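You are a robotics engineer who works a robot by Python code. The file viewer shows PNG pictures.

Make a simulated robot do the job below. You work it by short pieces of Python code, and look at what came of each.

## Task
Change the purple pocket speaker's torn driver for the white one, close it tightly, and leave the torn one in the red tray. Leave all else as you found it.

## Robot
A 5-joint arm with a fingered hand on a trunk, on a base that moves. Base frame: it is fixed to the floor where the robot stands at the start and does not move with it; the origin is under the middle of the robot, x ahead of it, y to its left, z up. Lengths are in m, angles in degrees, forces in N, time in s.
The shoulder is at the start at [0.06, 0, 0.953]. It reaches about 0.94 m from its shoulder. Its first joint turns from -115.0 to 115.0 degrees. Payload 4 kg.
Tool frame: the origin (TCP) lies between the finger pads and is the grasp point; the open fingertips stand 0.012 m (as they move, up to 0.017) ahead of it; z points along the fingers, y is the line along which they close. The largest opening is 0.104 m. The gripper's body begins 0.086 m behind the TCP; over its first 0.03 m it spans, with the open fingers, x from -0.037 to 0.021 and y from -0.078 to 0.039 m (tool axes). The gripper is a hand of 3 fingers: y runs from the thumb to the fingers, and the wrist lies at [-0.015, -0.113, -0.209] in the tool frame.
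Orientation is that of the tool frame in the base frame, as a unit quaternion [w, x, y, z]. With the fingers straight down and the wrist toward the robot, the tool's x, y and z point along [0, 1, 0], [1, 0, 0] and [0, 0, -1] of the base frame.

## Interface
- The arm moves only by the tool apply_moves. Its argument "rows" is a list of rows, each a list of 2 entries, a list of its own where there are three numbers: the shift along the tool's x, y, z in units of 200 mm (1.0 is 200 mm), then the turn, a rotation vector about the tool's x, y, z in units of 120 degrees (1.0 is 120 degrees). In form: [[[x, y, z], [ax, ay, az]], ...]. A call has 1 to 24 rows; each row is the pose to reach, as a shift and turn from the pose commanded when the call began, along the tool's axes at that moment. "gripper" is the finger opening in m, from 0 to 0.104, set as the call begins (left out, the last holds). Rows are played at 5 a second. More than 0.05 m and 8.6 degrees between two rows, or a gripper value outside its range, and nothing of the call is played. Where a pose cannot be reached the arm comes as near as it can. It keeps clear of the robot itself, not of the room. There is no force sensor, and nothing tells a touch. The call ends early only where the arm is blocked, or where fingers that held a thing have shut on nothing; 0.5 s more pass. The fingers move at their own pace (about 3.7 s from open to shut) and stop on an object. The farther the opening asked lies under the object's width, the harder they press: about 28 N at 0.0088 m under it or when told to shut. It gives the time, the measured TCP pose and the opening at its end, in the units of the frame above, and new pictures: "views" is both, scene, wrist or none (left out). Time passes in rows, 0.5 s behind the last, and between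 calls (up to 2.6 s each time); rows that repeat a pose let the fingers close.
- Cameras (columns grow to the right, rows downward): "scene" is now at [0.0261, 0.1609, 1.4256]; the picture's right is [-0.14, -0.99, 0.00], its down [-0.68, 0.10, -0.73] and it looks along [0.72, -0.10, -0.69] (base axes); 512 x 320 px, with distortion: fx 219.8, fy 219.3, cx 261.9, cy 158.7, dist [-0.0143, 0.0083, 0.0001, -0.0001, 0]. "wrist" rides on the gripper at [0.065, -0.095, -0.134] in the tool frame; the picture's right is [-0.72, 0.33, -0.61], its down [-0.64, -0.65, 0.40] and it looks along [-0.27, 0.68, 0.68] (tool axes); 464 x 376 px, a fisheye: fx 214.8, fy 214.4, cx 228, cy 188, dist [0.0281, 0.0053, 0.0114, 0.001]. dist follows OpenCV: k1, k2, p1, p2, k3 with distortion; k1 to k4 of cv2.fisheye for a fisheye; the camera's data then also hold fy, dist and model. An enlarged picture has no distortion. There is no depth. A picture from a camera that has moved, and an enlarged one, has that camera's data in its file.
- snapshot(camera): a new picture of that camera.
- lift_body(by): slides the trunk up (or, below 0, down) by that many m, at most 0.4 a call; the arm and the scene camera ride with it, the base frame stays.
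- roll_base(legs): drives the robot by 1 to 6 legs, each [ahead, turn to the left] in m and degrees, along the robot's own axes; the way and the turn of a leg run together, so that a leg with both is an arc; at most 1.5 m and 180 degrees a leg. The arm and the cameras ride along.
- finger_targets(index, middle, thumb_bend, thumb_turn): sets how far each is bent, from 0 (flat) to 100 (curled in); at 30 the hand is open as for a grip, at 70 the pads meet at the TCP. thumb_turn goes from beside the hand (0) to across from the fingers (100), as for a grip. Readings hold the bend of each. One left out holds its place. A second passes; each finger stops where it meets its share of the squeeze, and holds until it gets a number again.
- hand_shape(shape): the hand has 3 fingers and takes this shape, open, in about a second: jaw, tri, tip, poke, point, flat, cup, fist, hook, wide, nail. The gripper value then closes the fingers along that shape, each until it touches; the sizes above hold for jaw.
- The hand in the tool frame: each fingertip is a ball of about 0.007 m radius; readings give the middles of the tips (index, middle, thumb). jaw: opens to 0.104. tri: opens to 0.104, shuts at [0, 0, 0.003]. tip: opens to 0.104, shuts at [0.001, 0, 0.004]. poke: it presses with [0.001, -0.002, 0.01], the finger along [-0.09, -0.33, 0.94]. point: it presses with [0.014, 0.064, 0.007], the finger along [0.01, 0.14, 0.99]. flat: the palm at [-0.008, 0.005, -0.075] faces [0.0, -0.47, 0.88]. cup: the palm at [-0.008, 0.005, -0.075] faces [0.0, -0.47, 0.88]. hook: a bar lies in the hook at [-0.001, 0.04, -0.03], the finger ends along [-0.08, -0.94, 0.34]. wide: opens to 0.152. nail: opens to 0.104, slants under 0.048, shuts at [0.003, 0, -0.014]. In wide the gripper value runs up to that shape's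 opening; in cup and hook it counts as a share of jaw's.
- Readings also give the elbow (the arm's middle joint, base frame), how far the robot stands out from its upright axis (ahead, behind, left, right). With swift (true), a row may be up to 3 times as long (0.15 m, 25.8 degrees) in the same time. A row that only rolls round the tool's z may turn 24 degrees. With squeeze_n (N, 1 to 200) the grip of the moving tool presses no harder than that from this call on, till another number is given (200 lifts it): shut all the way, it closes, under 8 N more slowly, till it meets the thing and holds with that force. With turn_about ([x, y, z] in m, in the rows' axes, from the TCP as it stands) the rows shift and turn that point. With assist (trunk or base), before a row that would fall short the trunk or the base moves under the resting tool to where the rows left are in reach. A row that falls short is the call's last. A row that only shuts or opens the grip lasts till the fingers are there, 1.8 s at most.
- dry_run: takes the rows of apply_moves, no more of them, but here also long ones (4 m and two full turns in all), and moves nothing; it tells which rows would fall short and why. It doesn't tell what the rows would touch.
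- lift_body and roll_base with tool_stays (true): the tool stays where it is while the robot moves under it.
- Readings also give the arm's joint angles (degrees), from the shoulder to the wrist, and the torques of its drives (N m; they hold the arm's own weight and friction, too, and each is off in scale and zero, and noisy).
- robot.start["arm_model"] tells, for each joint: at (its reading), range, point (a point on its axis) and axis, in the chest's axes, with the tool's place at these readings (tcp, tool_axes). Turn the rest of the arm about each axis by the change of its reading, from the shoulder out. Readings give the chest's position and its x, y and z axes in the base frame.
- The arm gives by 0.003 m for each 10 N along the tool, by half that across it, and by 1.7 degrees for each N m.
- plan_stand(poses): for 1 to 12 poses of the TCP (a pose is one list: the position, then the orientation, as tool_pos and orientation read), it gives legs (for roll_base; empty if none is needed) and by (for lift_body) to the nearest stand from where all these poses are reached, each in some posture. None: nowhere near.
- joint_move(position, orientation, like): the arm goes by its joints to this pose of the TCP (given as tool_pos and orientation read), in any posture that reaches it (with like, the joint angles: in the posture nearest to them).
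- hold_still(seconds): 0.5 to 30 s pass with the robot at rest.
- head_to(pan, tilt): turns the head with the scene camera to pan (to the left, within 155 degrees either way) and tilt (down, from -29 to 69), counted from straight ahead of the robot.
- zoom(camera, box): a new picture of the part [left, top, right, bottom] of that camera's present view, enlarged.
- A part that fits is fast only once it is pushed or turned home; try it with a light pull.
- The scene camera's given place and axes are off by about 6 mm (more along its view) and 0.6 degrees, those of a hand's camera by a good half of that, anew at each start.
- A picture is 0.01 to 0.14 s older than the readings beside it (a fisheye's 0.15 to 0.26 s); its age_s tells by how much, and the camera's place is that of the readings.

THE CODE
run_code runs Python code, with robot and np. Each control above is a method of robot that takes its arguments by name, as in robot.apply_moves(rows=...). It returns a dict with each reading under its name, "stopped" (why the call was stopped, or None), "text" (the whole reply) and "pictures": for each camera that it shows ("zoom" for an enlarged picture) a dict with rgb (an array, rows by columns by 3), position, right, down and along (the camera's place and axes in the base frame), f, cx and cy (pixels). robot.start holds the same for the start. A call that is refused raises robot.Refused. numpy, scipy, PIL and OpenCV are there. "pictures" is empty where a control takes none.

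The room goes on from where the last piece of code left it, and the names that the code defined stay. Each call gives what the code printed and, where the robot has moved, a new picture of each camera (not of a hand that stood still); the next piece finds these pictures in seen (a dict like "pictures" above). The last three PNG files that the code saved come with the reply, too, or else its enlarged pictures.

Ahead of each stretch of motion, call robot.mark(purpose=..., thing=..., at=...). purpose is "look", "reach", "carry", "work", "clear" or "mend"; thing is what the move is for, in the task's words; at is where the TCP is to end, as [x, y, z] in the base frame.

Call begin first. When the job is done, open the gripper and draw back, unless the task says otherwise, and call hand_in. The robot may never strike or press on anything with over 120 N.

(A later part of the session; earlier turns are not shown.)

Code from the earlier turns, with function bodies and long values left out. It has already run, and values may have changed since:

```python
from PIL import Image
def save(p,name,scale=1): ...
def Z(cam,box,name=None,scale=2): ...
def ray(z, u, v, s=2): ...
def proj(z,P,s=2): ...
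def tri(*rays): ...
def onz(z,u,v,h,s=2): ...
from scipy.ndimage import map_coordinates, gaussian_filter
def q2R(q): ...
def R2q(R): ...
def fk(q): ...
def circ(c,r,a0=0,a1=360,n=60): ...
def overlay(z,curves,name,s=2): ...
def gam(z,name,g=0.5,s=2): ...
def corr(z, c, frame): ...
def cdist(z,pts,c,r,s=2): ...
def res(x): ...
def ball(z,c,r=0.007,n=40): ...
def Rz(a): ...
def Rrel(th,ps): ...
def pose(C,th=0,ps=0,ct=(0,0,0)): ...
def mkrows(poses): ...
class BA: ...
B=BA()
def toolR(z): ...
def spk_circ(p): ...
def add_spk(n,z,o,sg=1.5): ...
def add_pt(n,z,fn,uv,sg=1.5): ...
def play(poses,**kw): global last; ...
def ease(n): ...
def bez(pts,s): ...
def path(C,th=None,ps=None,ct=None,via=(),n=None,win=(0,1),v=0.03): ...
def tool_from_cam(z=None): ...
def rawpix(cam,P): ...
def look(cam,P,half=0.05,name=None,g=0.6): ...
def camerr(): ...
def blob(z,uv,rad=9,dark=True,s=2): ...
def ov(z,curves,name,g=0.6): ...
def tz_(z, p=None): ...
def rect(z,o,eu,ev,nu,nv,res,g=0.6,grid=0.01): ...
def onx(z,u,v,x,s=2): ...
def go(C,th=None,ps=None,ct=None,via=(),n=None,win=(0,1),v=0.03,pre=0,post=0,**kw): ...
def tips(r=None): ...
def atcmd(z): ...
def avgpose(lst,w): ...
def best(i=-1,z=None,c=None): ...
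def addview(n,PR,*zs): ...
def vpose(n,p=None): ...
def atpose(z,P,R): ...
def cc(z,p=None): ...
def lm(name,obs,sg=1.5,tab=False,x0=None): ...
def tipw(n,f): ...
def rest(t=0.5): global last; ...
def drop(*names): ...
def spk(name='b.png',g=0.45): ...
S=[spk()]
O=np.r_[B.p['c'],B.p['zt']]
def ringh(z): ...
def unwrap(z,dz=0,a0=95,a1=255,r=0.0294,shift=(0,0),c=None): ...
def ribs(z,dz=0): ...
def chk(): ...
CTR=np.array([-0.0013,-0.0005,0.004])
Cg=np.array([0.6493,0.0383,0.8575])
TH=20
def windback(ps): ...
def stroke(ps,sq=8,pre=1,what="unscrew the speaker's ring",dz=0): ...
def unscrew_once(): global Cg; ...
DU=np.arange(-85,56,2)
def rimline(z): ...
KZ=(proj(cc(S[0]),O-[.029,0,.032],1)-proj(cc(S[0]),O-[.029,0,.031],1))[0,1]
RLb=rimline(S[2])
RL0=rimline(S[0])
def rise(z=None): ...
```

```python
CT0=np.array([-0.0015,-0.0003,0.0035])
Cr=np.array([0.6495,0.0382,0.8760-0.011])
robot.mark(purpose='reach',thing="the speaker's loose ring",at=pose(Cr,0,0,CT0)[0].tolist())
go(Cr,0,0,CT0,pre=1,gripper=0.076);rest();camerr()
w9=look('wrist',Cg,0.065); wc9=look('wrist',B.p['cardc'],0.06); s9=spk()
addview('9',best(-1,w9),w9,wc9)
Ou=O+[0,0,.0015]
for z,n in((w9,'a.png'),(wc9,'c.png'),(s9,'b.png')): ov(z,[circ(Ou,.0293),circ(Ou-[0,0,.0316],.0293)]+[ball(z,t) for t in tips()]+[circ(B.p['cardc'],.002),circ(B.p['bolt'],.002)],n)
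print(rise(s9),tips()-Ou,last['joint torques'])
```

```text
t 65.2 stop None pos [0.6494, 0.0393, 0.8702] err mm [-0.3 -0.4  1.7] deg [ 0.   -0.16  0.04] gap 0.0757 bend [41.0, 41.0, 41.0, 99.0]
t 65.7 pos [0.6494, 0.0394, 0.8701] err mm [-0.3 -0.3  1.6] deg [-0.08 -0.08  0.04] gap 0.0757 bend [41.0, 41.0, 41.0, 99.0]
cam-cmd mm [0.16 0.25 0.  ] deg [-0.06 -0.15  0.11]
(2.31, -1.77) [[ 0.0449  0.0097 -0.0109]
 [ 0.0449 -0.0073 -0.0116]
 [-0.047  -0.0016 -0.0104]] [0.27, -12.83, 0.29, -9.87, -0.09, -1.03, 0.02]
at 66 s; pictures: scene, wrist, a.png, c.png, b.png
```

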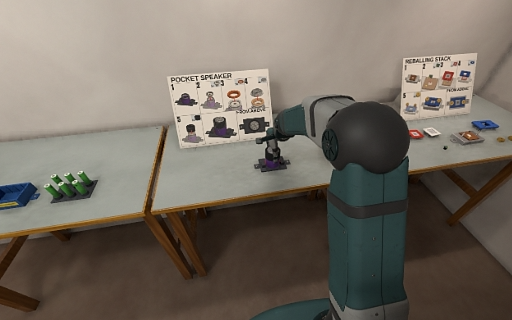

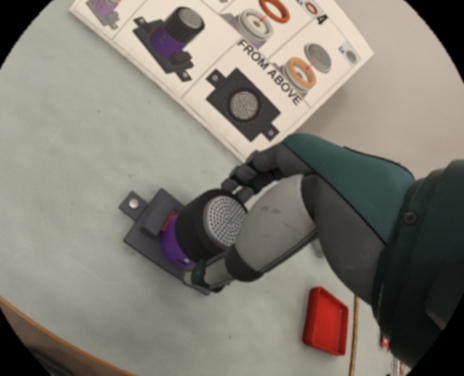

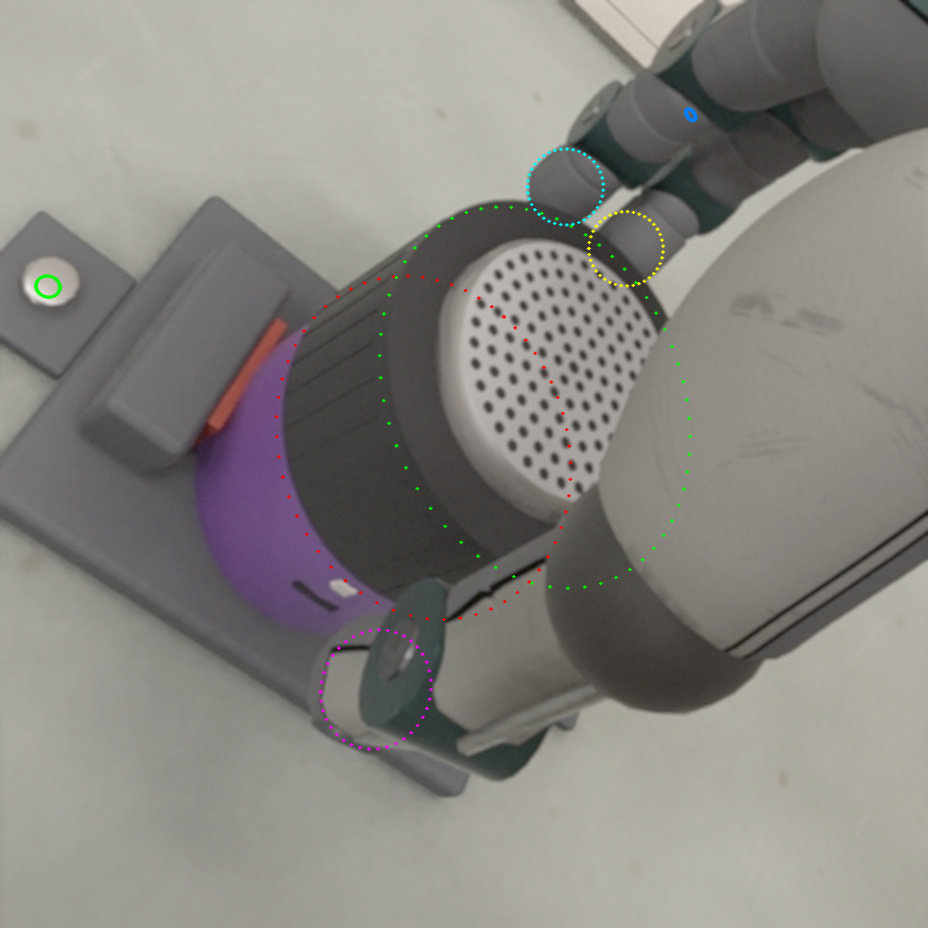

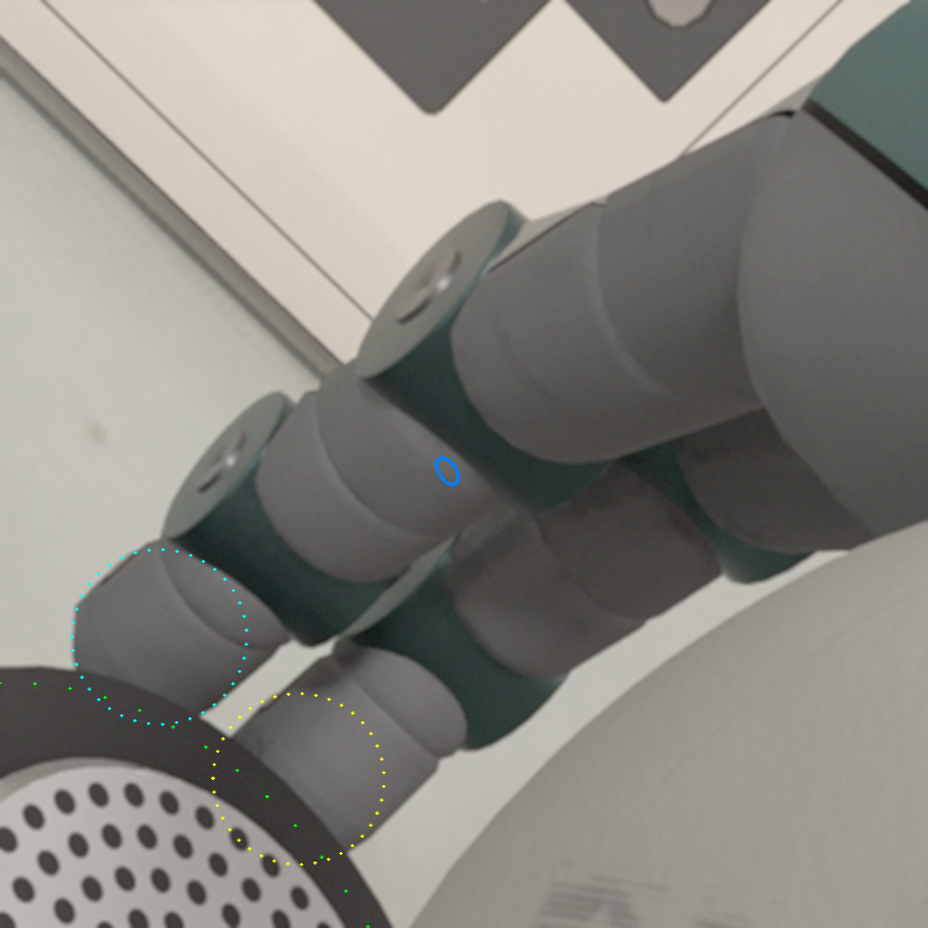

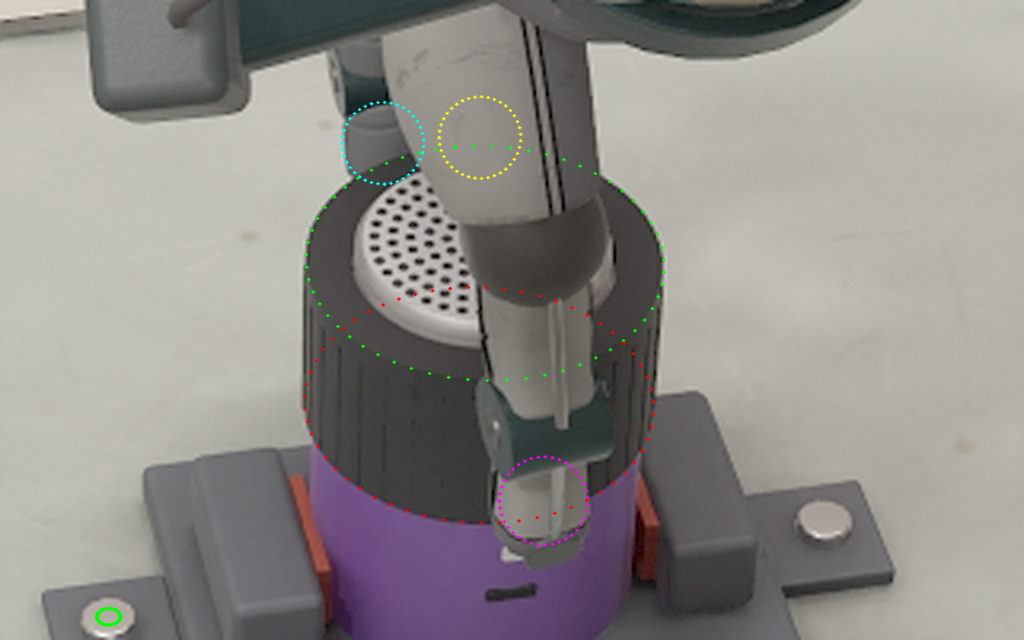

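```python
lm('bolt',[(w9,(52,281))],1);lm('sp1',[(w9,(27,129))],2,True);lm('sp3',[(wc9,(96,433))],3,True);lm('sp2',[(w9,(30,565))],2.5,True)
def add_circ(n,z,pts,fn,sg=1.5): B.f.append((n,lambda p:cdist(cc(z,p),pts,*fn(p))/sg))
add_circ('w9t',w9,[(505,200),(440,221),(668,320),(386,340)],lambda p:(np.r_[p['c'],p['zt']+.0015],p['r'][0]))
add_circ('w9b',w9,[(283,420),(300,505),(350,580)],lambda p:(np.r_[p['c'],p['zt']+.0015-p['h']],p['r'][0]))
add_spk('w9p',w9,dict(pb=[(196,490),(225,572),(290,626)]))
B.solve(['cs','cw','c','zt','r','h','tz','v1','v2','v6','v9'])
robot.mark(purpose='work',thing="lift the ring off the speaker",at=pose(Cr+[0,0,.005],0,0,CT0)[0].tolist())
go(Cr+[0,0,.005],n=3,pre=1,gripper=0.0,squeeze_n=8);camerr();print(last['fingertips'],last['joint torques'])
S.append(spk());look('wrist',Cg,0.055,'a.png');
```

```text
cost 41.4 182 {'s1': 0.8, 'w1': 0.8, 'b': 0.3, 'bw': 0.3, 't': 0.8, 'tw': 0.5, 'g2': 0.4, 'gs2': 0.7, 'gs1': 0.7, 'w2': 0.9, 's2': 1.1, 'b2': 0.1, 'bs2': 0.4, 'cardcs': 0.7, 'cardc1': 0.1, 'sp12': 0.4, 'sp1s': 0.8, 'sp22': 0.2, 'sp21': 0.4, 'sp2s': 0.1, 'fi': 0.2, 'fm': 0.4, 'ft': 0.6, 'ft5': 1.0, 'fi5': 0.4, 'fts': 0.4, 'cardc6': 0.2, 'bolt6': 0.5, 'sp36': 0.1, 'sp3s': 0.2, 'w6': 0.6, 'fts6': 0.3, 'bolt9': 0.1, 'sp19': 0.2, 'sp39': 0.2, 'sp29': 0.2, 'w9t': 0.6, 'w9b': 1.7, 'w9p': 0.5}
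cs [ 0.002   0.0025 -0.0011  0.0025 -0.003   0.0037] +- [0.0019 0.0019 0.0021 0.0026 0.002  0.0026]
cw [-0.0037  0.0002  0.0014  0.0003 -0.0086  0.0037] +- [0.0006 0.0007 0.0008 0.002  0.0025 0.0024]
c [0.6497 0.0383] +- [0.0006 0.0004]
zt [0.8754] +- [0.0008]
r [0.0293] +- [0.0001]
h [0.0316] +- [0.0002]
tz [0.7996] +- [0.001]
v1 [ 0.0001 -0.0002  0.0002 -0.0021 -0.0008 -0.0013] +- [0.0004 0.0004 0.0004 0.0019 0.0016 0.0017]
v2 [ 0.0004  0.0008  0.0003 -0.0026  0.0004 -0.0004] +- [0.0004 0.0004 0.0005 0.0029 0.0037 0.0037]
v6 [-0.     -0.0001  0.0001  0.0014  0.0002  0.0002] +- [0.0003 0.0003 0.0004 0.002  0.0018 0.0016]
v9 [-0.0003  0.     -0.0005 -0.     -0.0002  0.    ] +- [0.0003 0.0003 0.0004 0.0017 0.0017 0.0017]
t 67.8 stop None pos [0.6505, 0.0401, 0.8691] err mm [ 0.8  0.4 -4.4] deg [-0.08  0.08  0.2 ] gap 0.0521 bend [50.0, 50.0, 50.0, 100.0]
cam-cmd mm [-0.36  0.8  -4.  ] deg [-0.01  0.06  0.18]
[[0.0063, 0.0329, 0.0037], [-0.011, 0.0333, 0.0046], [0.0001, -0.0347, 0.0031]] [0.19, -17.51, 0.35, -14.51, -0.13, -2.28, 0.09]
at 68 s; pictures: scene, wrist, b.png, a.png
```

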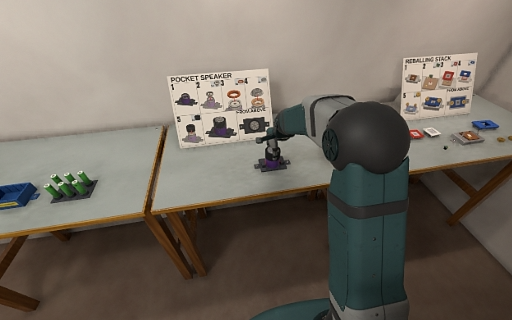

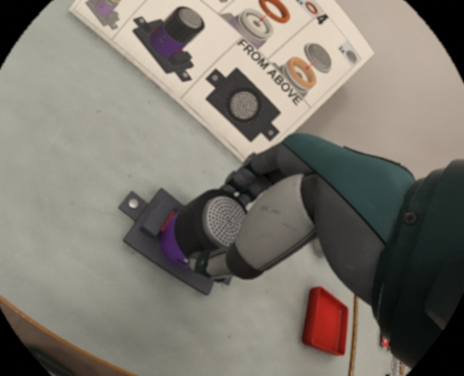

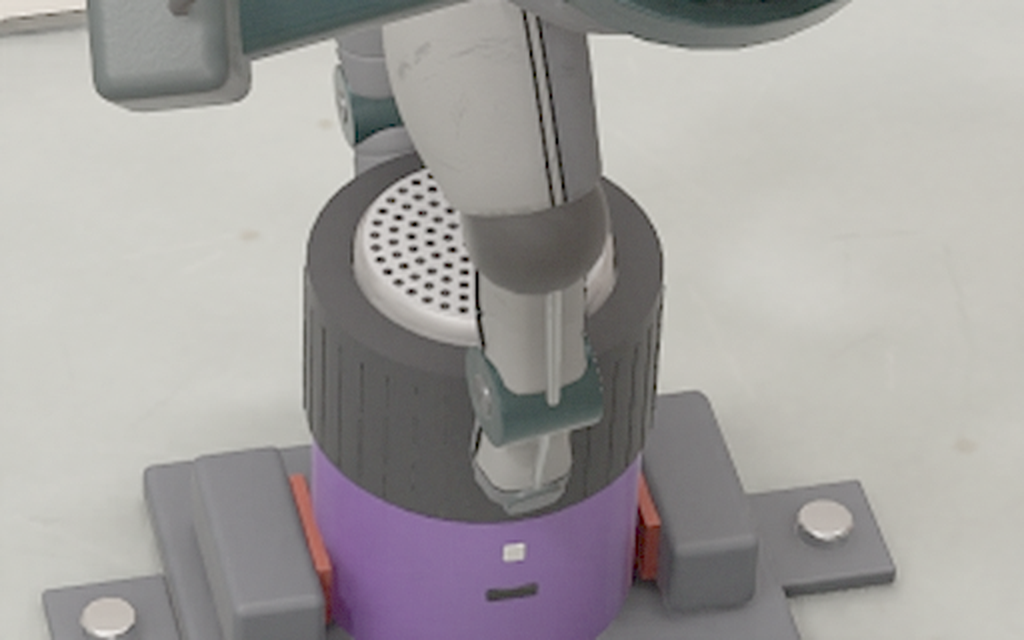

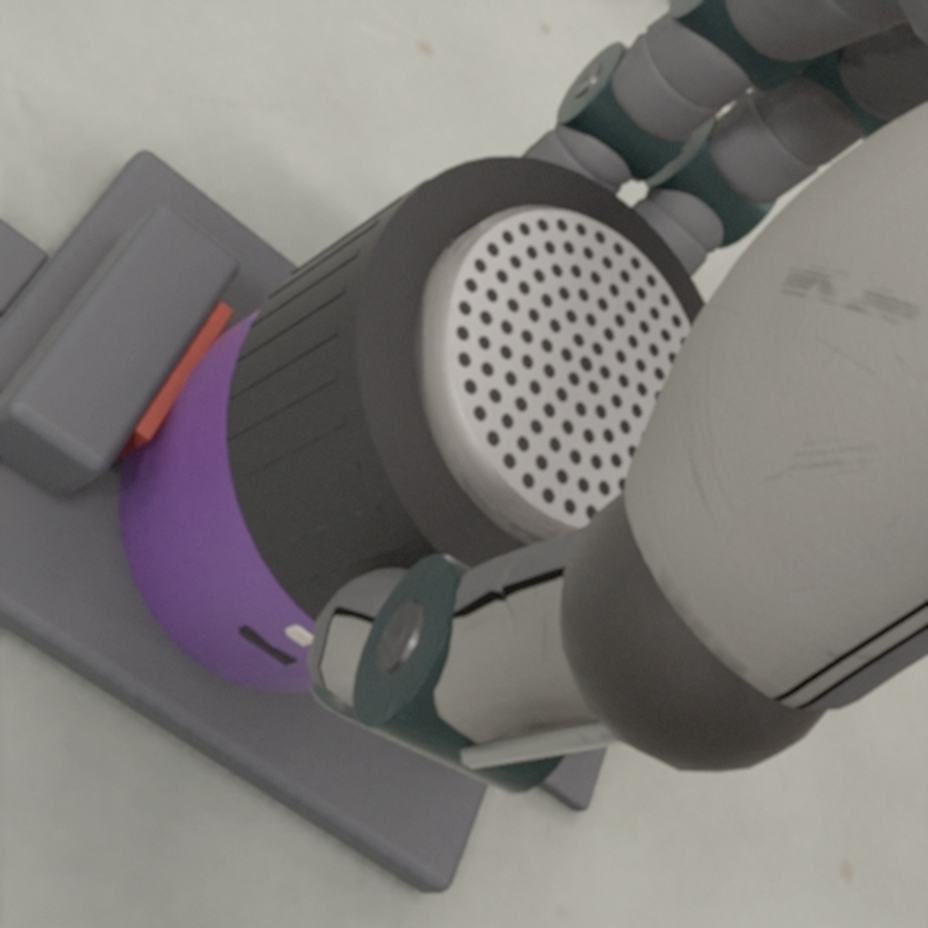

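```python
print(rise(S[-2]),ribs(S[-2]),ribs(s9),rise(S[-1]),ribs(S[-1]))
d=rimline(S[-1])-RL0;print(d.round(1));print((rimline(S[-2])-RL0).round(1));print((rimline(S[-3])-RL0).round(1))
Image.fromarray(np.vstack([unwrap(z) for z in(S[-4],S[-3],S[-2],s9,S[-1])])).save('a.png')
print(last['text'])
```

```text
(1.49, -0.11) [6.4, None] [6.7, None] (1.51, -0.07) [6.6, None]
[1.6 1.8 1.7 1.7 1.8 1.8 1.7 1.7 1.8 1.7 1.7 1.7 1.6 1.7 1.5 1.6 1.5 1.5 1.5 1.4 1.4 1.4 1.4 1.4 1.3 1.3 1.5 1.4 1.4 1.4 1.4 1.3 1.3 1.3 1.3 1.3 1.3 1.3 1.3
 1.3 1.4 1.4 1.4 1.4 1.4 1.5 1.5 1.4 1.5 1.5 1.5 1.5 1.5 1.5 1.5 1.7 1.7 1.7 1.6 1.7 1.7 1.6 1.6 1.7 1.6 1.6 1.6 1.6 1.7 1.5 1.4]
[1.6 1.7 1.7 1.7 1.7 1.7 1.7 1.7 1.7 1.7 1.7 1.6 1.6 1.5 1.6 1.6 1.6 1.5 1.5 1.5 1.3 1.5 1.4 1.5 1.3 1.4 1.5 1.3 1.3 1.2 1.2 1.3 1.3 1.4 1.3 1.4 1.4 1.4 1.3
 1.2 1.2 1.3 1.3 1.3 1.4 1.5 1.4 1.4 1.4 1.5 1.3 1.4 1.5 1.3 1.7 1.8 1.7 1.4 1.6 1.7 1.7 1.6 1.5 1.6 1.6 1.7 1.4 1.6 1.7 1.5 1.4]
[1.5 1.5 1.5 1.6 1.6 1.5 1.5 1.6 1.6 1.5 1.6 1.5 1.5 1.5 1.5 1.5 1.6 1.5 1.5 1.5 1.4 1.4 1.4 1.5 1.2 1.4 1.5 1.3 1.6 1.2 1.2 1.3 1.6 1.7 1.5 1.6 1.5 1.6 1.4
 1.2 1.2 1.4 1.6 1.5 1.5 1.6 1.5 1.5 1.5 1.5 1.3 1.5 1.5 1.4 1.5 1.6 1.6 1.5 1.5 1.5 1.5 1.5 1.4 1.6 1.5 1.6 1.4 1.5 1.5 1.4 1.4]
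time_s: 67.8
tool_pos: [0.6505, 0.0401, 0.8691]
orientation: [0.0, 0.691, 0.723, -0.001]
finger_gap: 0.0521
shape: jaw
bend: [50.0, 50.0, 50.0, 100.0]
fingertips: [[0.0063, 0.0329, 0.0037], [-0.011, 0.0333, 0.0046], [0.0001, -0.0347, 0.0031]]
joint angles: [-2.4, 22.7, 0.0, 102.5, 0.0, 17.9, -0.1]
joint torques: [0.19, -17.51, 0.35, -14.51, -0.13, -2.28, 0.09]
elbow: [0.2249, 0.0047, 1.25]
joints allow a turn about the tool's z of: [0.0, 0.0]
trunk travel left (down, up): [-0.466, 0.524]
robot x, y, heading: [-0.0006, 0.0023, 0.1]
stands out: [0.717, 0.286, 0.326, 0.326]
chest position: [0.0001, 0.0001, 0.9543]
chest axes: [[1.0, 0.0, -0.0007], [0.0, 1.0, -0.0001], [0.0007, 0.0001, 1.0]]
head pan, tilt: [-8.0, 43.2]
at 68 s; pictures: a.png
```

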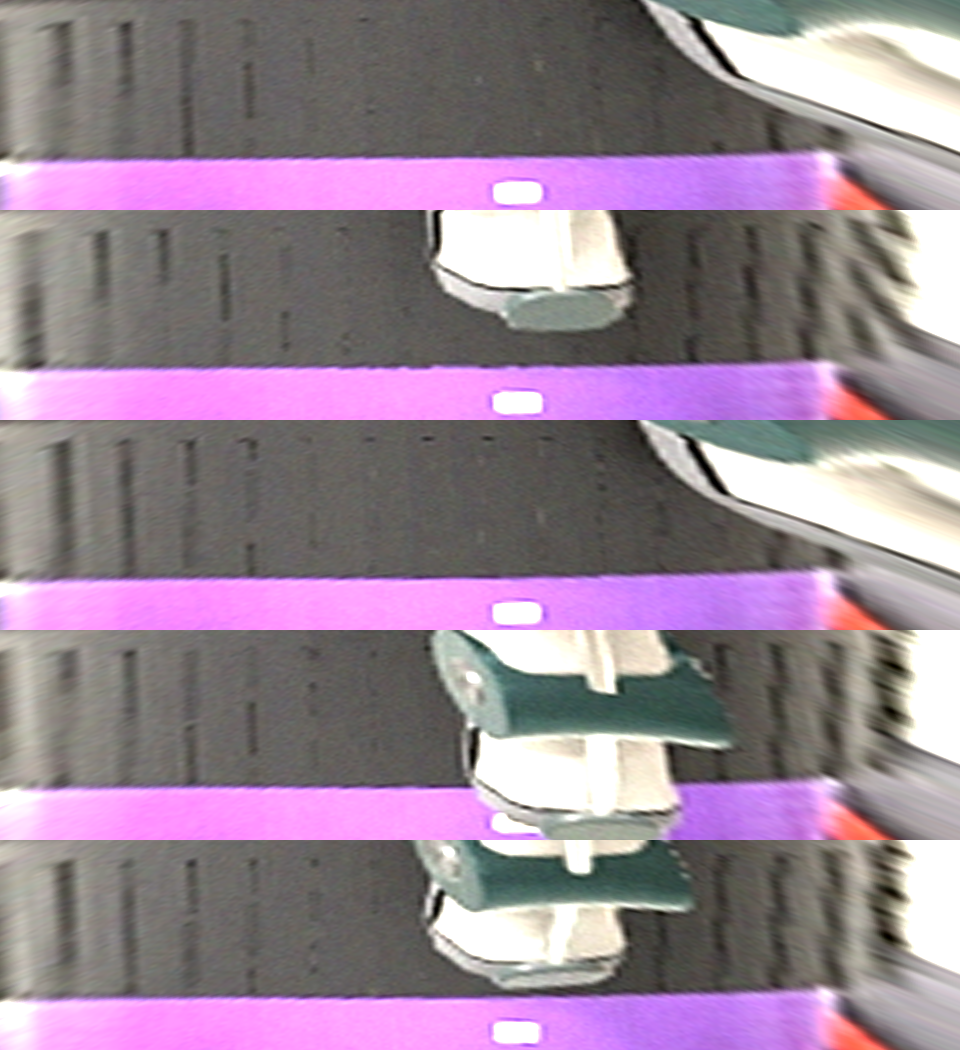

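```python
DT=np.arange(-62,-28,1)
def topline(z):
    led=blob(z,(514,552),17,False);sh=(led+.5)/2-.5
    g=z['rgb'].astype(float).mean(2);out=[]
    for du in DT:
        vs=np.arange(-90,-135,-0.25);p=map_coordinates(g,[sh[1]+vs,np.full_like(vs,sh[0]+du)],order=1)
        i=np.argmax(p>p[:8].mean()+35);d=np.gradient(gaussian_filter(p,2));a=slice(max(0,i-8),i+7);out.append((vs[a]@d[a])/d[a].sum())
    return -np.array(out)/KZ/1.065
TL0=topline(S[1])-0.08
def rise(z=None):
    d=topline(z or S[-1])-TL0; return round(float(np.median(d)),2),round(float(np.std(d)),2)
print([rise(z) for z in S[1:]])
def chk():
    S.append(spk());h=rise();print('   rise',h,'ribs',ribs(S[-1],h[0]/1000),'tq',last['joint torques'])
def stroke(ps,sq=8,pre=1,what="unscrew the speaker's ring",dz=0):
    robot.mark(purpose='work',thing=what,at=pose(Cg+[0,0,dz],TH,ps,CTR)[0].tolist())
    kw=dict(gripper=0.0,squeeze_n=sq) if pre else {}
    go(Cg+[0,0,dz],TH,ps,CTR,pre=pre,**kw);chk()
def unscrew_once():
    global Cg
    h0=rise()[0];Cg=np.array([0.6495,0.0385,0.8578+h0/1000])
    windback(-35);stroke(0,dz=0.0007);h1,sp=rise()
    if not(0.03<h1-h0<0.3 and sp<0.25): print('CHANGE');return False
    stroke(35,pre=0,dz=0.0014);h2,sp=rise()
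    if not(0.18<h2-h0<0.45 and sp<0.25): print('CHANGE');return False
    return True
if 1.4<rise()[0]<1.9: unscrew_once()
look('wrist',Cg,0.055,'a.png');
```

```text
[(0.08, 0.0), (0.19, 0.04), (6.51, 1.46), (0.41, 0.05), (0.45, 0.06), (0.63, 0.06), (0.71, 0.05), (0.9, 0.07), (1.03, 0.08), (1.3, 0.06), (1.42, 0.07), (1.58, 0.07), (1.67, 0.08), (1.74, 0.08)]
t 70.7 stop None pos [0.6512, 0.0377, 0.8624] err mm [ 0.   0.1 -0.9] deg [-0.04 -0.34  0.16] gap 0.0758 bend [41.0, 41.0, 41.0, 99.0]
t 73.8 stop None pos [0.6518, 0.0397, 0.8627] err mm [ 0.5 -0.2 -1.1] deg [-0.08 -0.12 -0.08] gap 0.0578 bend [49.0, 49.0, 47.0, 100.0]
   rise (1.77, 0.07) ribs [2.0, 0.1] tq [-0.39, -15.28, 0.29, -10.15, -0.1, -0.48, 0.05]
t 75.9 stop None pos [0.649, 0.042, 0.8636] err mm [-0.3  0.7 -0.5] deg [-0.12 -0.39  0.29] gap 0.0563 bend [49.0, 49.0, 48.0, 100.0]
   rise (1.93, 0.08) ribs [5.9, None] tq [-1.75, -13.72, 0.46, -9.32, -0.12, 0.48, 0.06]
at 76 s; pictures: scene, wrist, b.png, a.png
```

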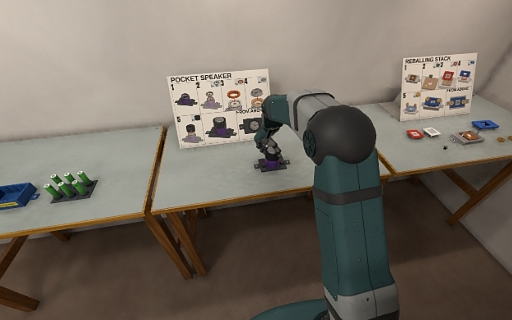

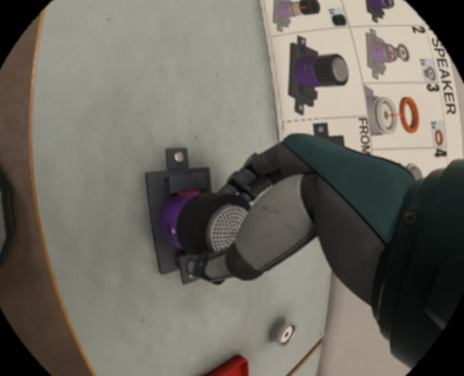

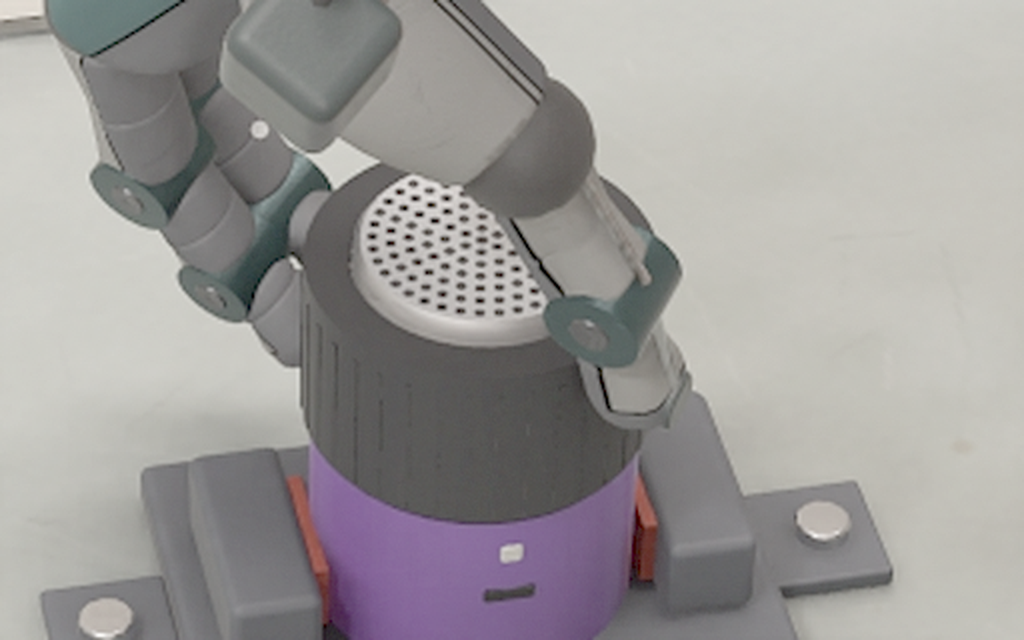

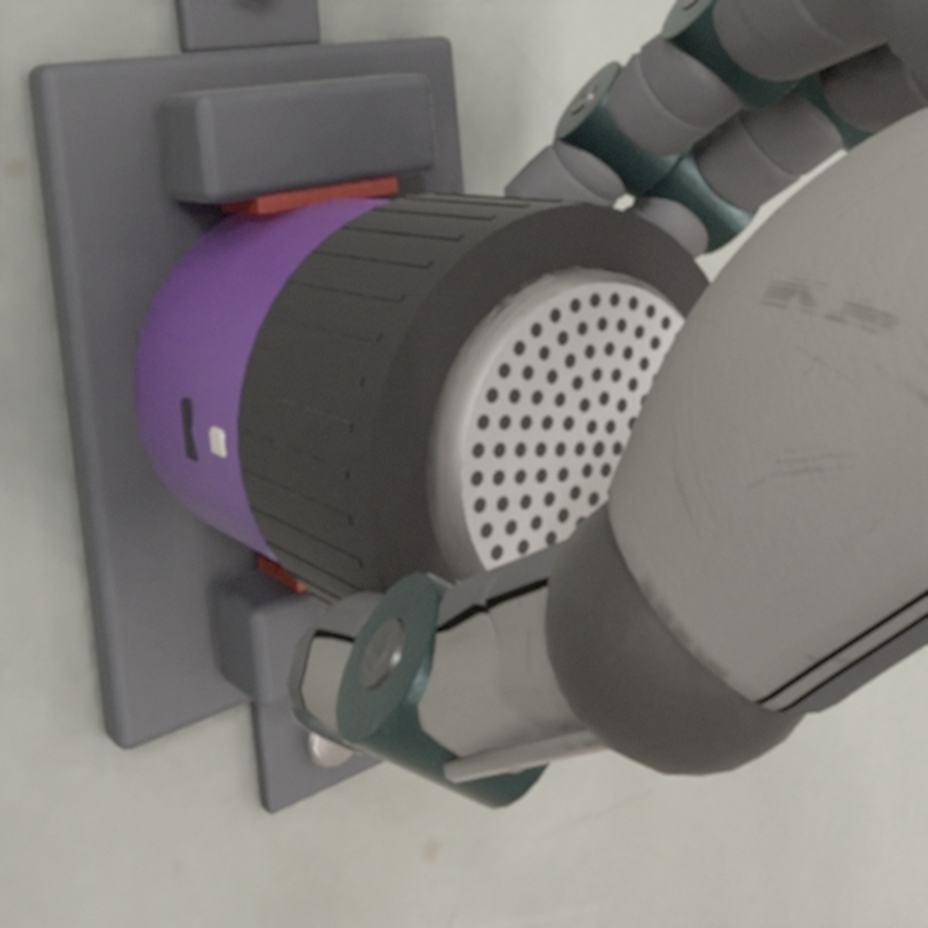

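```python
for i in range(3):
    if not unscrew_once(): break
look('wrist',Cg,0.055,'a.png');
```

```text
t 80.2 stop None pos [0.6518, 0.0373, 0.8636] err mm [ 0.6 -0.3  0.1] deg [-0.   -0.12 -0.16] gap 0.0738 bend [42.0, 42.0, 41.0, 99.0]
t 83.1 stop None pos [0.652, 0.0399, 0.8636] err mm [ 0.7  0.  -0.4] deg [ 0.12 -0.37 -0.36] gap 0.0561 bend [49.0, 49.0, 48.0, 100.0]
   rise (2.05, 0.05) ribs [1.3, 9.0] tq [-0.64, -14.42, 0.25, -9.9, -0.12, -0.54, 0.06]
t 85.0 stop None pos [0.6491, 0.0427, 0.8641] err mm [-0.2  1.4 -0.2] deg [-0.03 -0.46  0.15] gap 0.0568 bend [49.0, 49.0, 48.0, 99.0]
   rise (2.23, 0.06) ribs [5.6, None] tq [-2.38, -13.88, 0.32, -9.96, -0.11, -0.57, 0.07]
t 89.2 stop None pos [0.6514, 0.0378, 0.8632] err mm [ 0.2  0.2 -0.6] deg [-0.14 -0.17  0.31] gap 0.075 bend [41.0, 42.0, 41.0, 99.0]
t 92.2 stop None pos [0.6517, 0.0403, 0.8636] err mm [ 0.4  0.4 -0.7] deg [-0.2  -0.13  0.18] gap 0.0561 bend [49.0, 49.0, 48.0, 100.0]
   rise (2.35, 0.1) ribs [1.9, 9.5] tq [-1.36, -15.04, 0.05, -10.44, -0.12, -0.26, 0.08]
t 94.2 stop None pos [0.6501, 0.0427, 0.8645] err mm [ 0.8  1.4 -0.1] deg [ 0.17 -0.33  0.  ] gap 0.0569 bend [49.0, 50.0, 47.0, 100.0]
   rise (2.5, 0.1) ribs [6.2, None] tq [-2.41, -14.52, 0.23, -8.11, -0.14, 0.62, 0.05]
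t 98.6 stop None pos [0.6515, 0.0363, 0.8631] err mm [ 0.3 -1.3 -1. ] deg [-0.04  0.16  0.27] gap 0.0749 bend [41.0, 41.0, 41.0, 99.0]
t 101.5 stop None pos [0.6512, 0.0401, 0.8645] err mm [-0.1  0.2 -0.1] deg [ 0.14 -0.54 -0.28] gap 0.0562 bend [49.0, 49.0, 49.0, 100.0]
   rise (2.67, 0.06) ribs [0.2, 7.6] tq [-1.11, -14.88, 0.32, -9.34, -0.13, 0.46, 0.09]
t 103.5 stop None pos [0.6497, 0.042, 0.8647] err mm [ 0.4  0.7 -0.1] deg [-0.03 -0.49  0.05] gap 0.0562 bend [49.0, 50.0, 48.0, 100.0]
   rise (2.81, 0.06) ribs [6.4, None] tq [-2.71, -14.02, 0.26, -7.98, -0.1, 0.71, 0.08]
at 103 s; pictures: scene, wrist, b.png, a.png
```

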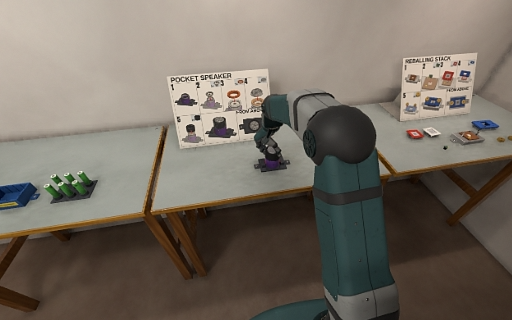

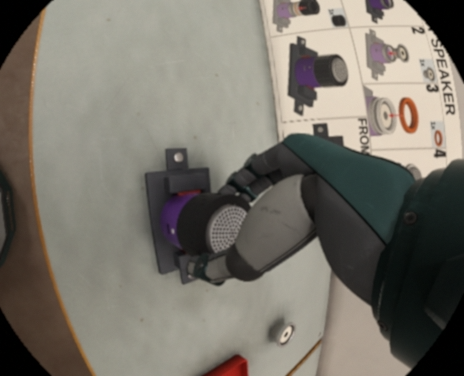

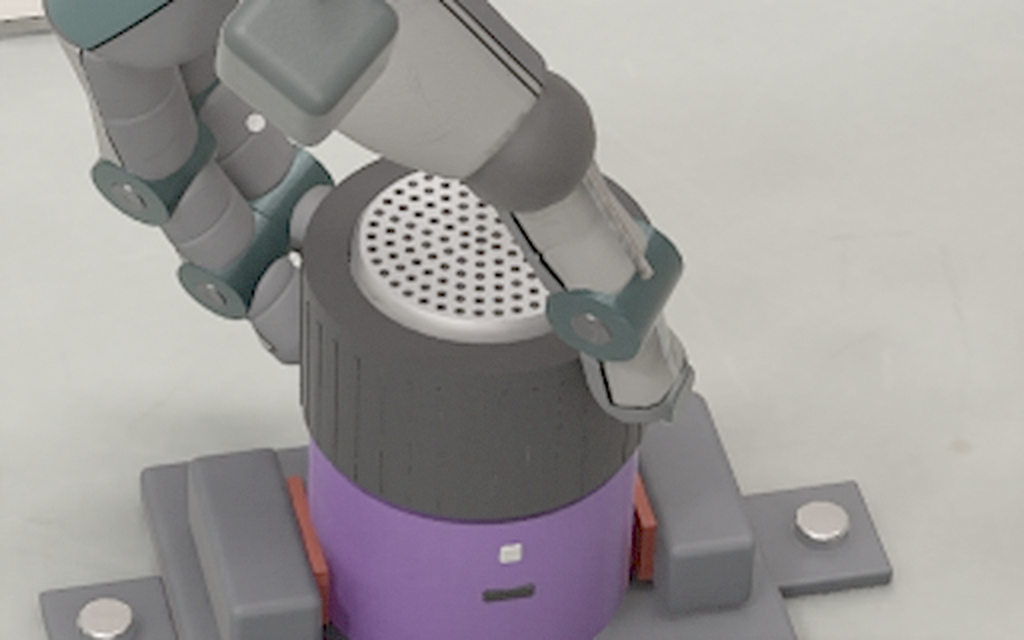

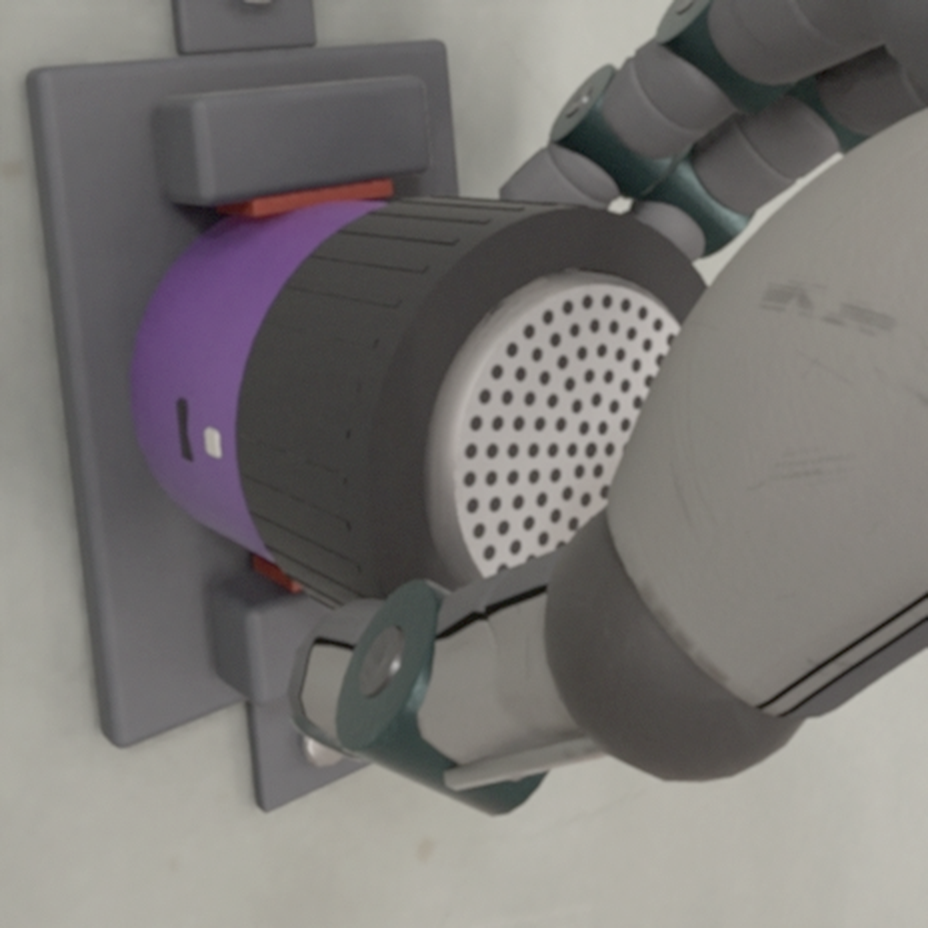

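```python
for i in range(3):
    if not unscrew_once(): break
look('wrist',Cg,0.055,'a.png');
```

```text
t 107.8 stop None pos [0.6514, 0.0383, 0.8644] err mm [0.2 0.7 0. ] deg [-0.13 -0.12  0.11] gap 0.0748 bend [41.0, 42.0, 41.0, 99.0]
t 111.0 stop None pos [0.6515, 0.0396, 0.8645] err mm [ 0.2 -0.3 -0.4] deg [-0.16 -0.45  0.35] gap 0.0567 bend [49.0, 49.0, 47.0, 100.0]
   rise (2.99, 0.05) ribs [1.4, 9.2] tq [-1.94, -15.3, 0.37, -10.35, -0.11, 0.09, 0.11]
t 113.0 stop None pos [0.6499, 0.0426, 0.8651] err mm [ 0.6  1.3 -0. ] deg [ 0.18 -0.38 -0.2 ] gap 0.0582 bend [49.0, 50.0, 46.0, 99.0]
   rise (3.16, 0.09) ribs [4.4, None] tq [-2.45, -13.61, 0.1, -8.59, -0.11, 0.42, 0.17]
t 117.4 stop None pos [0.6506, 0.0375, 0.8658] err mm [-0.6 -0.1  1.1] deg [0.07 0.25 0.07] gap 0.0737 bend [42.0, 42.0, 41.0, 99.0]
t 120.5 stop None pos [0.6521, 0.04, 0.8656] err mm [0.8 0.1 0.4] deg [ 0.03 -0.38  0.06] gap 0.0562 bend [49.0, 49.0, 49.0, 100.0]
   rise (3.27, 0.08) ribs [9.5, 7.2] tq [-1.24, -14.97, 0.3, -8.89, -0.12, 0.16, 0.09]
t 122.6 stop None pos [0.6501, 0.042, 0.8654] err mm [ 0.8  0.7 -0.1] deg [ 0.08 -0.53  0.05] gap 0.057 bend [50.0, 50.0, 47.0, 100.0]
   rise (3.35, 0.06) ribs [4.0, None] tq [-1.86, -13.91, 0.48, -8.05, -0.14, 0.28, 0.08]
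t 126.9 stop None pos [0.6528, 0.0376, 0.8657] err mm [1.6 0.  0.8] deg [ 0.04 -0.24 -0.09] gap 0.0745 bend [41.0, 42.0, 41.0, 99.0]
t 129.8 stop None pos [0.6516, 0.0414, 0.8656] err mm [0.3 1.5 0.2] deg [ 0.15 -0.37 -0.2 ] gap 0.0555 bend [50.0, 49.0, 49.0, 100.0]
   rise (3.53, 0.05) ribs [0.1, 7.8] tq [0.04, -15.64, 0.24, -9.55, -0.12, -0.35, 0.0]
t 131.8 stop None pos [0.6487, 0.0433, 0.8653] err mm [-0.6  2.  -0.4] deg [ 0.2  -0.57  0.1 ] gap 0.057 bend [50.0, 50.0, 46.0, 100.0]
   rise (3.73, 0.06) ribs [8.6, None] tq [-0.51, -13.46, 0.32, -8.95, -0.1, 0.15, -0.03]
at 132 s; pictures: scene, wrist, b.png, a.png
```

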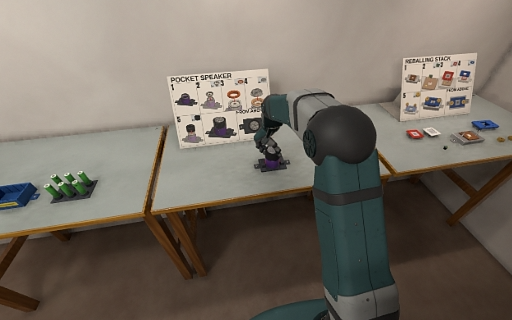

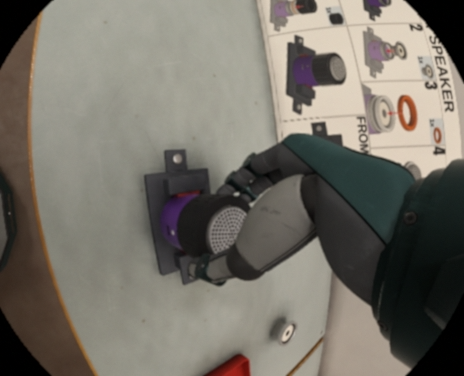

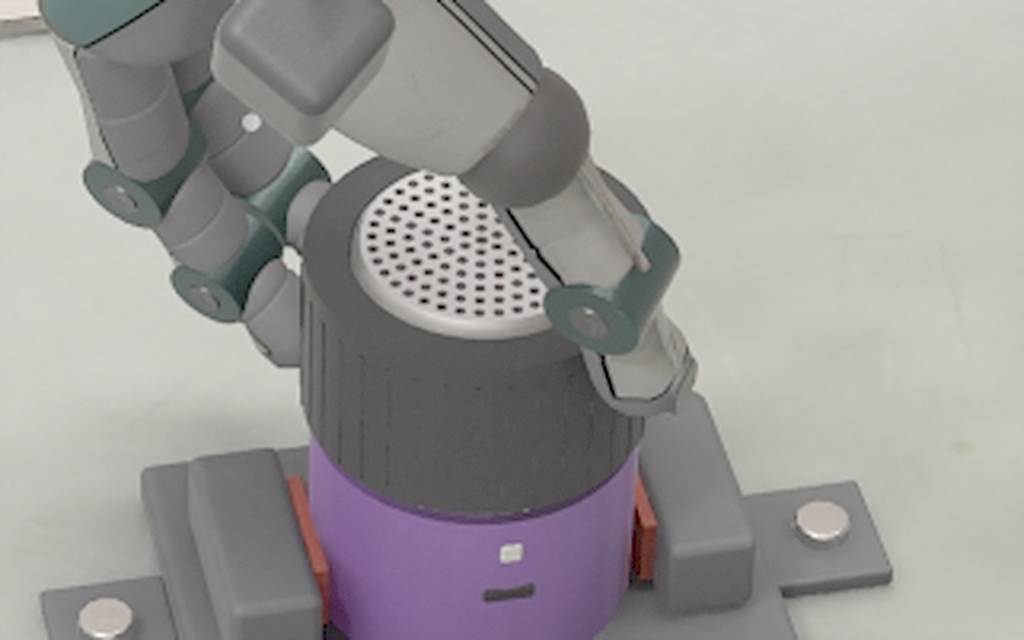

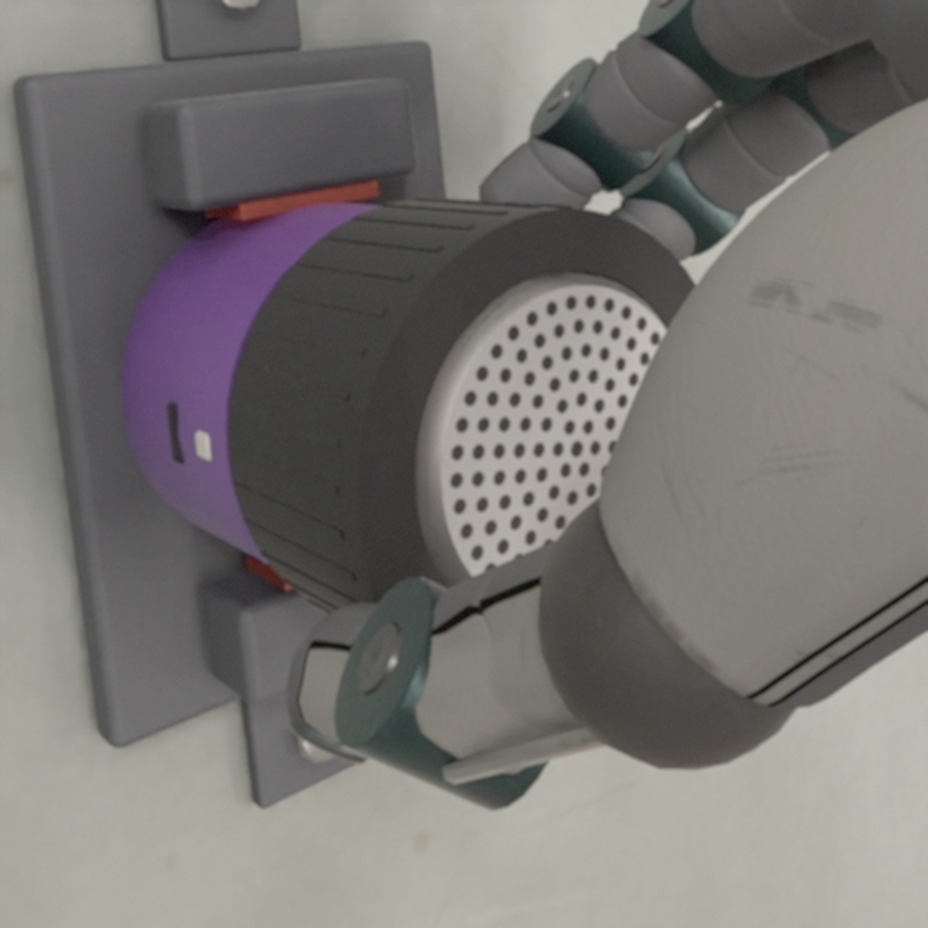

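```python
for i in range(3):
    if not unscrew_once(): break
look('wrist',Cg,0.055,'a.png');
```

```text
t 136.0 stop None pos [0.6507, 0.0385, 0.8655] err mm [-0.5  0.9  0.2] deg [-0.04 -0.09  0.21] gap 0.0763 bend [41.0, 42.0, 40.0, 99.0]
t 139.1 stop None pos [0.6525, 0.04, 0.8649] err mm [ 1.2  0.1 -0.9] deg [-0.01 -0.53 -0.17] gap 0.0576 bend [50.0, 49.0, 46.0, 100.0]
   rise (3.86, 0.09) ribs [4.6, None] tq [-2.04, -14.98, 0.24, -9.99, -0.13, -0.18, 0.15]
t 140.9 stop None pos [0.6502, 0.0417, 0.8655] err mm [ 0.9  0.4 -0.6] deg [ 0.13 -0.45 -0.07] gap 0.0556 bend [49.0, 50.0, 47.0, 99.0]
   rise (3.96, 0.06) ribs [7.1, None] tq [-2.07, -14.7, 0.31, -9.47, -0.1, -0.3, 0.05]
t 145.1 stop None pos [0.6499, 0.0388, 0.8656] err mm [-1.3  1.2  0.1] deg [-0.   -0.14 -0.06] gap 0.0754 bend [41.0, 42.0, 41.0, 99.0]
t 148.1 stop None pos [0.6523, 0.0394, 0.8658] err mm [ 1.  -0.5 -0.2] deg [-0.03 -0.45  0.16] gap 0.0566 bend [49.0, 49.0, 48.0, 100.0]
   rise (4.11, 0.05) ribs [2.1, 0.1] tq [-0.6, -15.09, 0.39, -10.95, -0.11, -0.72, 0.07]
t 150.0 stop None pos [0.6497, 0.0428, 0.8659] err mm [ 0.4  1.5 -0.4] deg [ 0.18 -0.58  0.06] gap 0.0558 bend [49.0, 49.0, 49.0, 100.0]
   rise (4.32, 0.05) ribs [8.6, None] tq [-2.35, -14.31, 0.37, -10.72, -0.13, -0.84, 0.02]
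t 154.2 stop None pos [0.6504, 0.0381, 0.8652] err mm [-0.8  0.5 -0.7] deg [ 0.02 -0.17  0.09] gap 0.0727 bend [41.0, 42.0, 42.0, 99.0]
t 157.3 stop None pos [0.6512, 0.0405, 0.866] err mm [-0.1  0.6 -0.4] deg [-0.08 -0.04  0.41] gap 0.0571 bend [48.0, 49.0, 47.0, 100.0]
   rise (5.63, 0.69) ribs [4.7, 3.0] tq [-0.02, -15.16, 0.34, -9.84, -0.11, -0.93, -0.02]
CHANGE
at 157 s; pictures: scene, wrist, b.png, a.png
```

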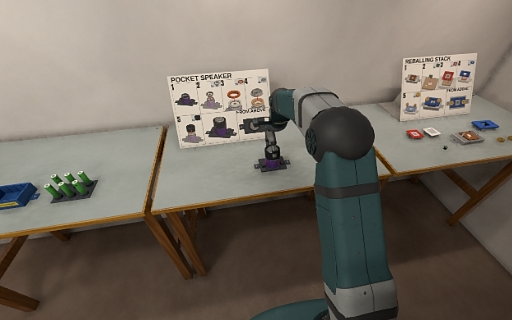

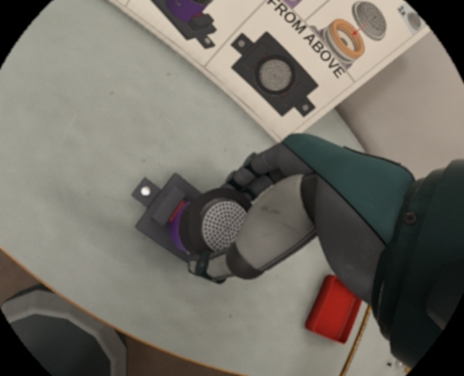

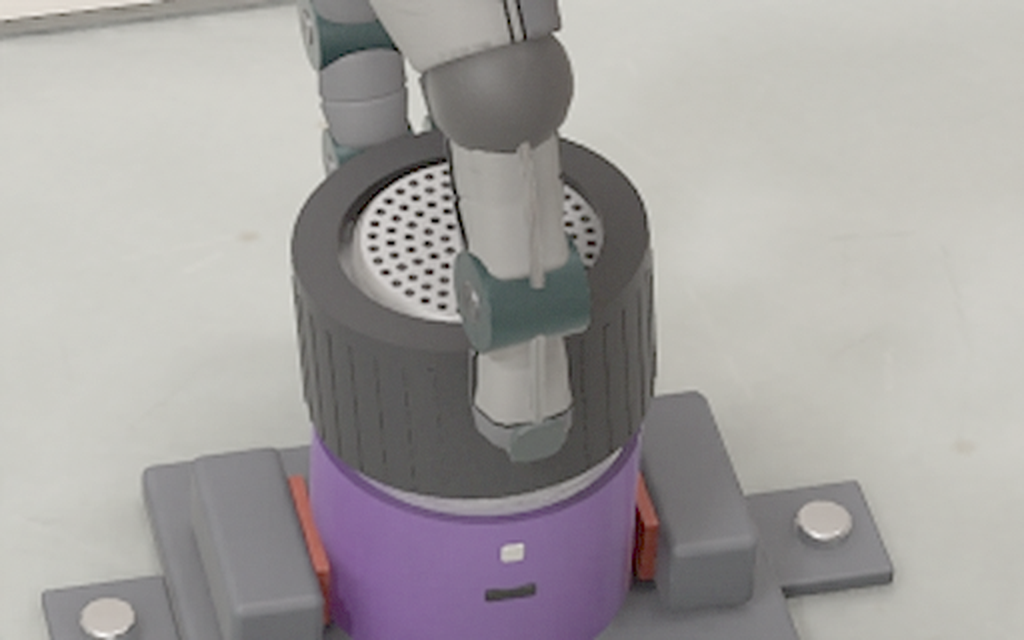

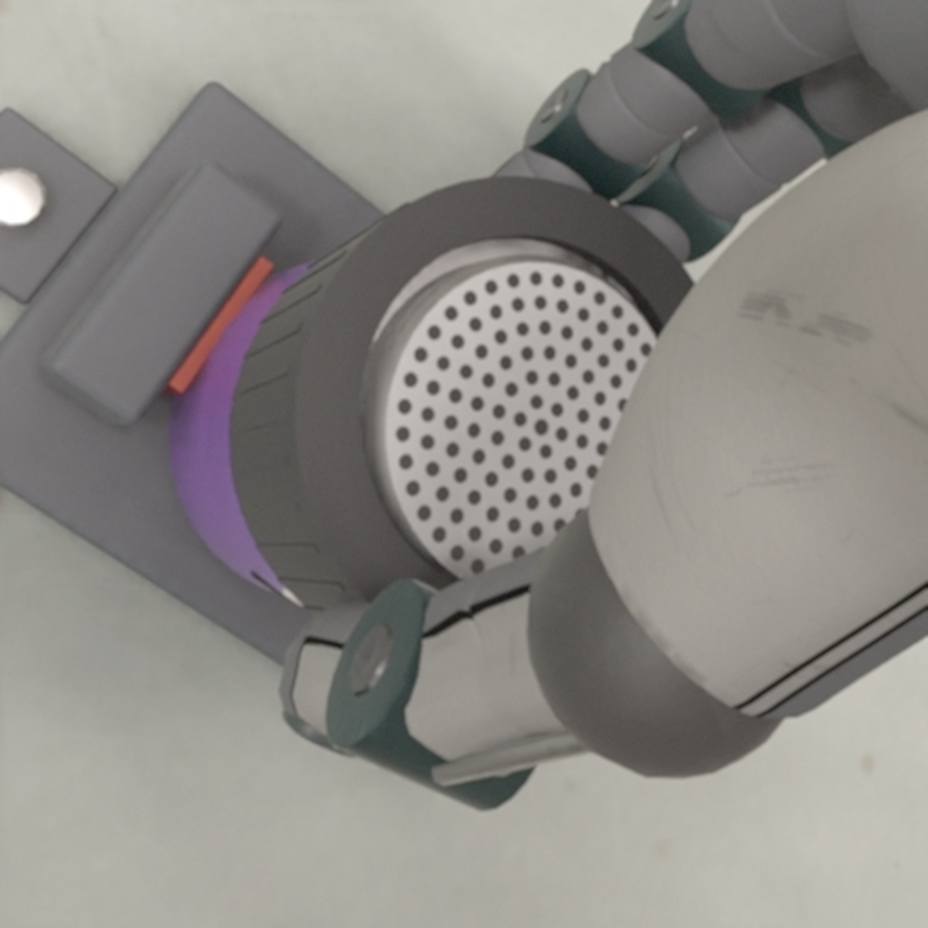

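```python
O=np.r_[B.p['c'],B.p['zt']]
rest();camerr()
wr=look('wrist',Cg+[0,0,.005],0.05,'a.png',.5);wr=atpose(wr,*best(-1,wr));sr=spk()
```

```text
t 157.8 pos [0.6512, 0.0405, 0.8658] err mm [-0.1  0.6 -0.6] deg [-0.04  0.03  0.16] gap 0.056 bend [49.0, 49.0, 48.0, 100.0]
cam-cmd mm [-0.35  0.46 -1.04] deg [-0.14 -0.04  0.19]
at 158 s; pictures: scene, wrist, a.png, b.png
```

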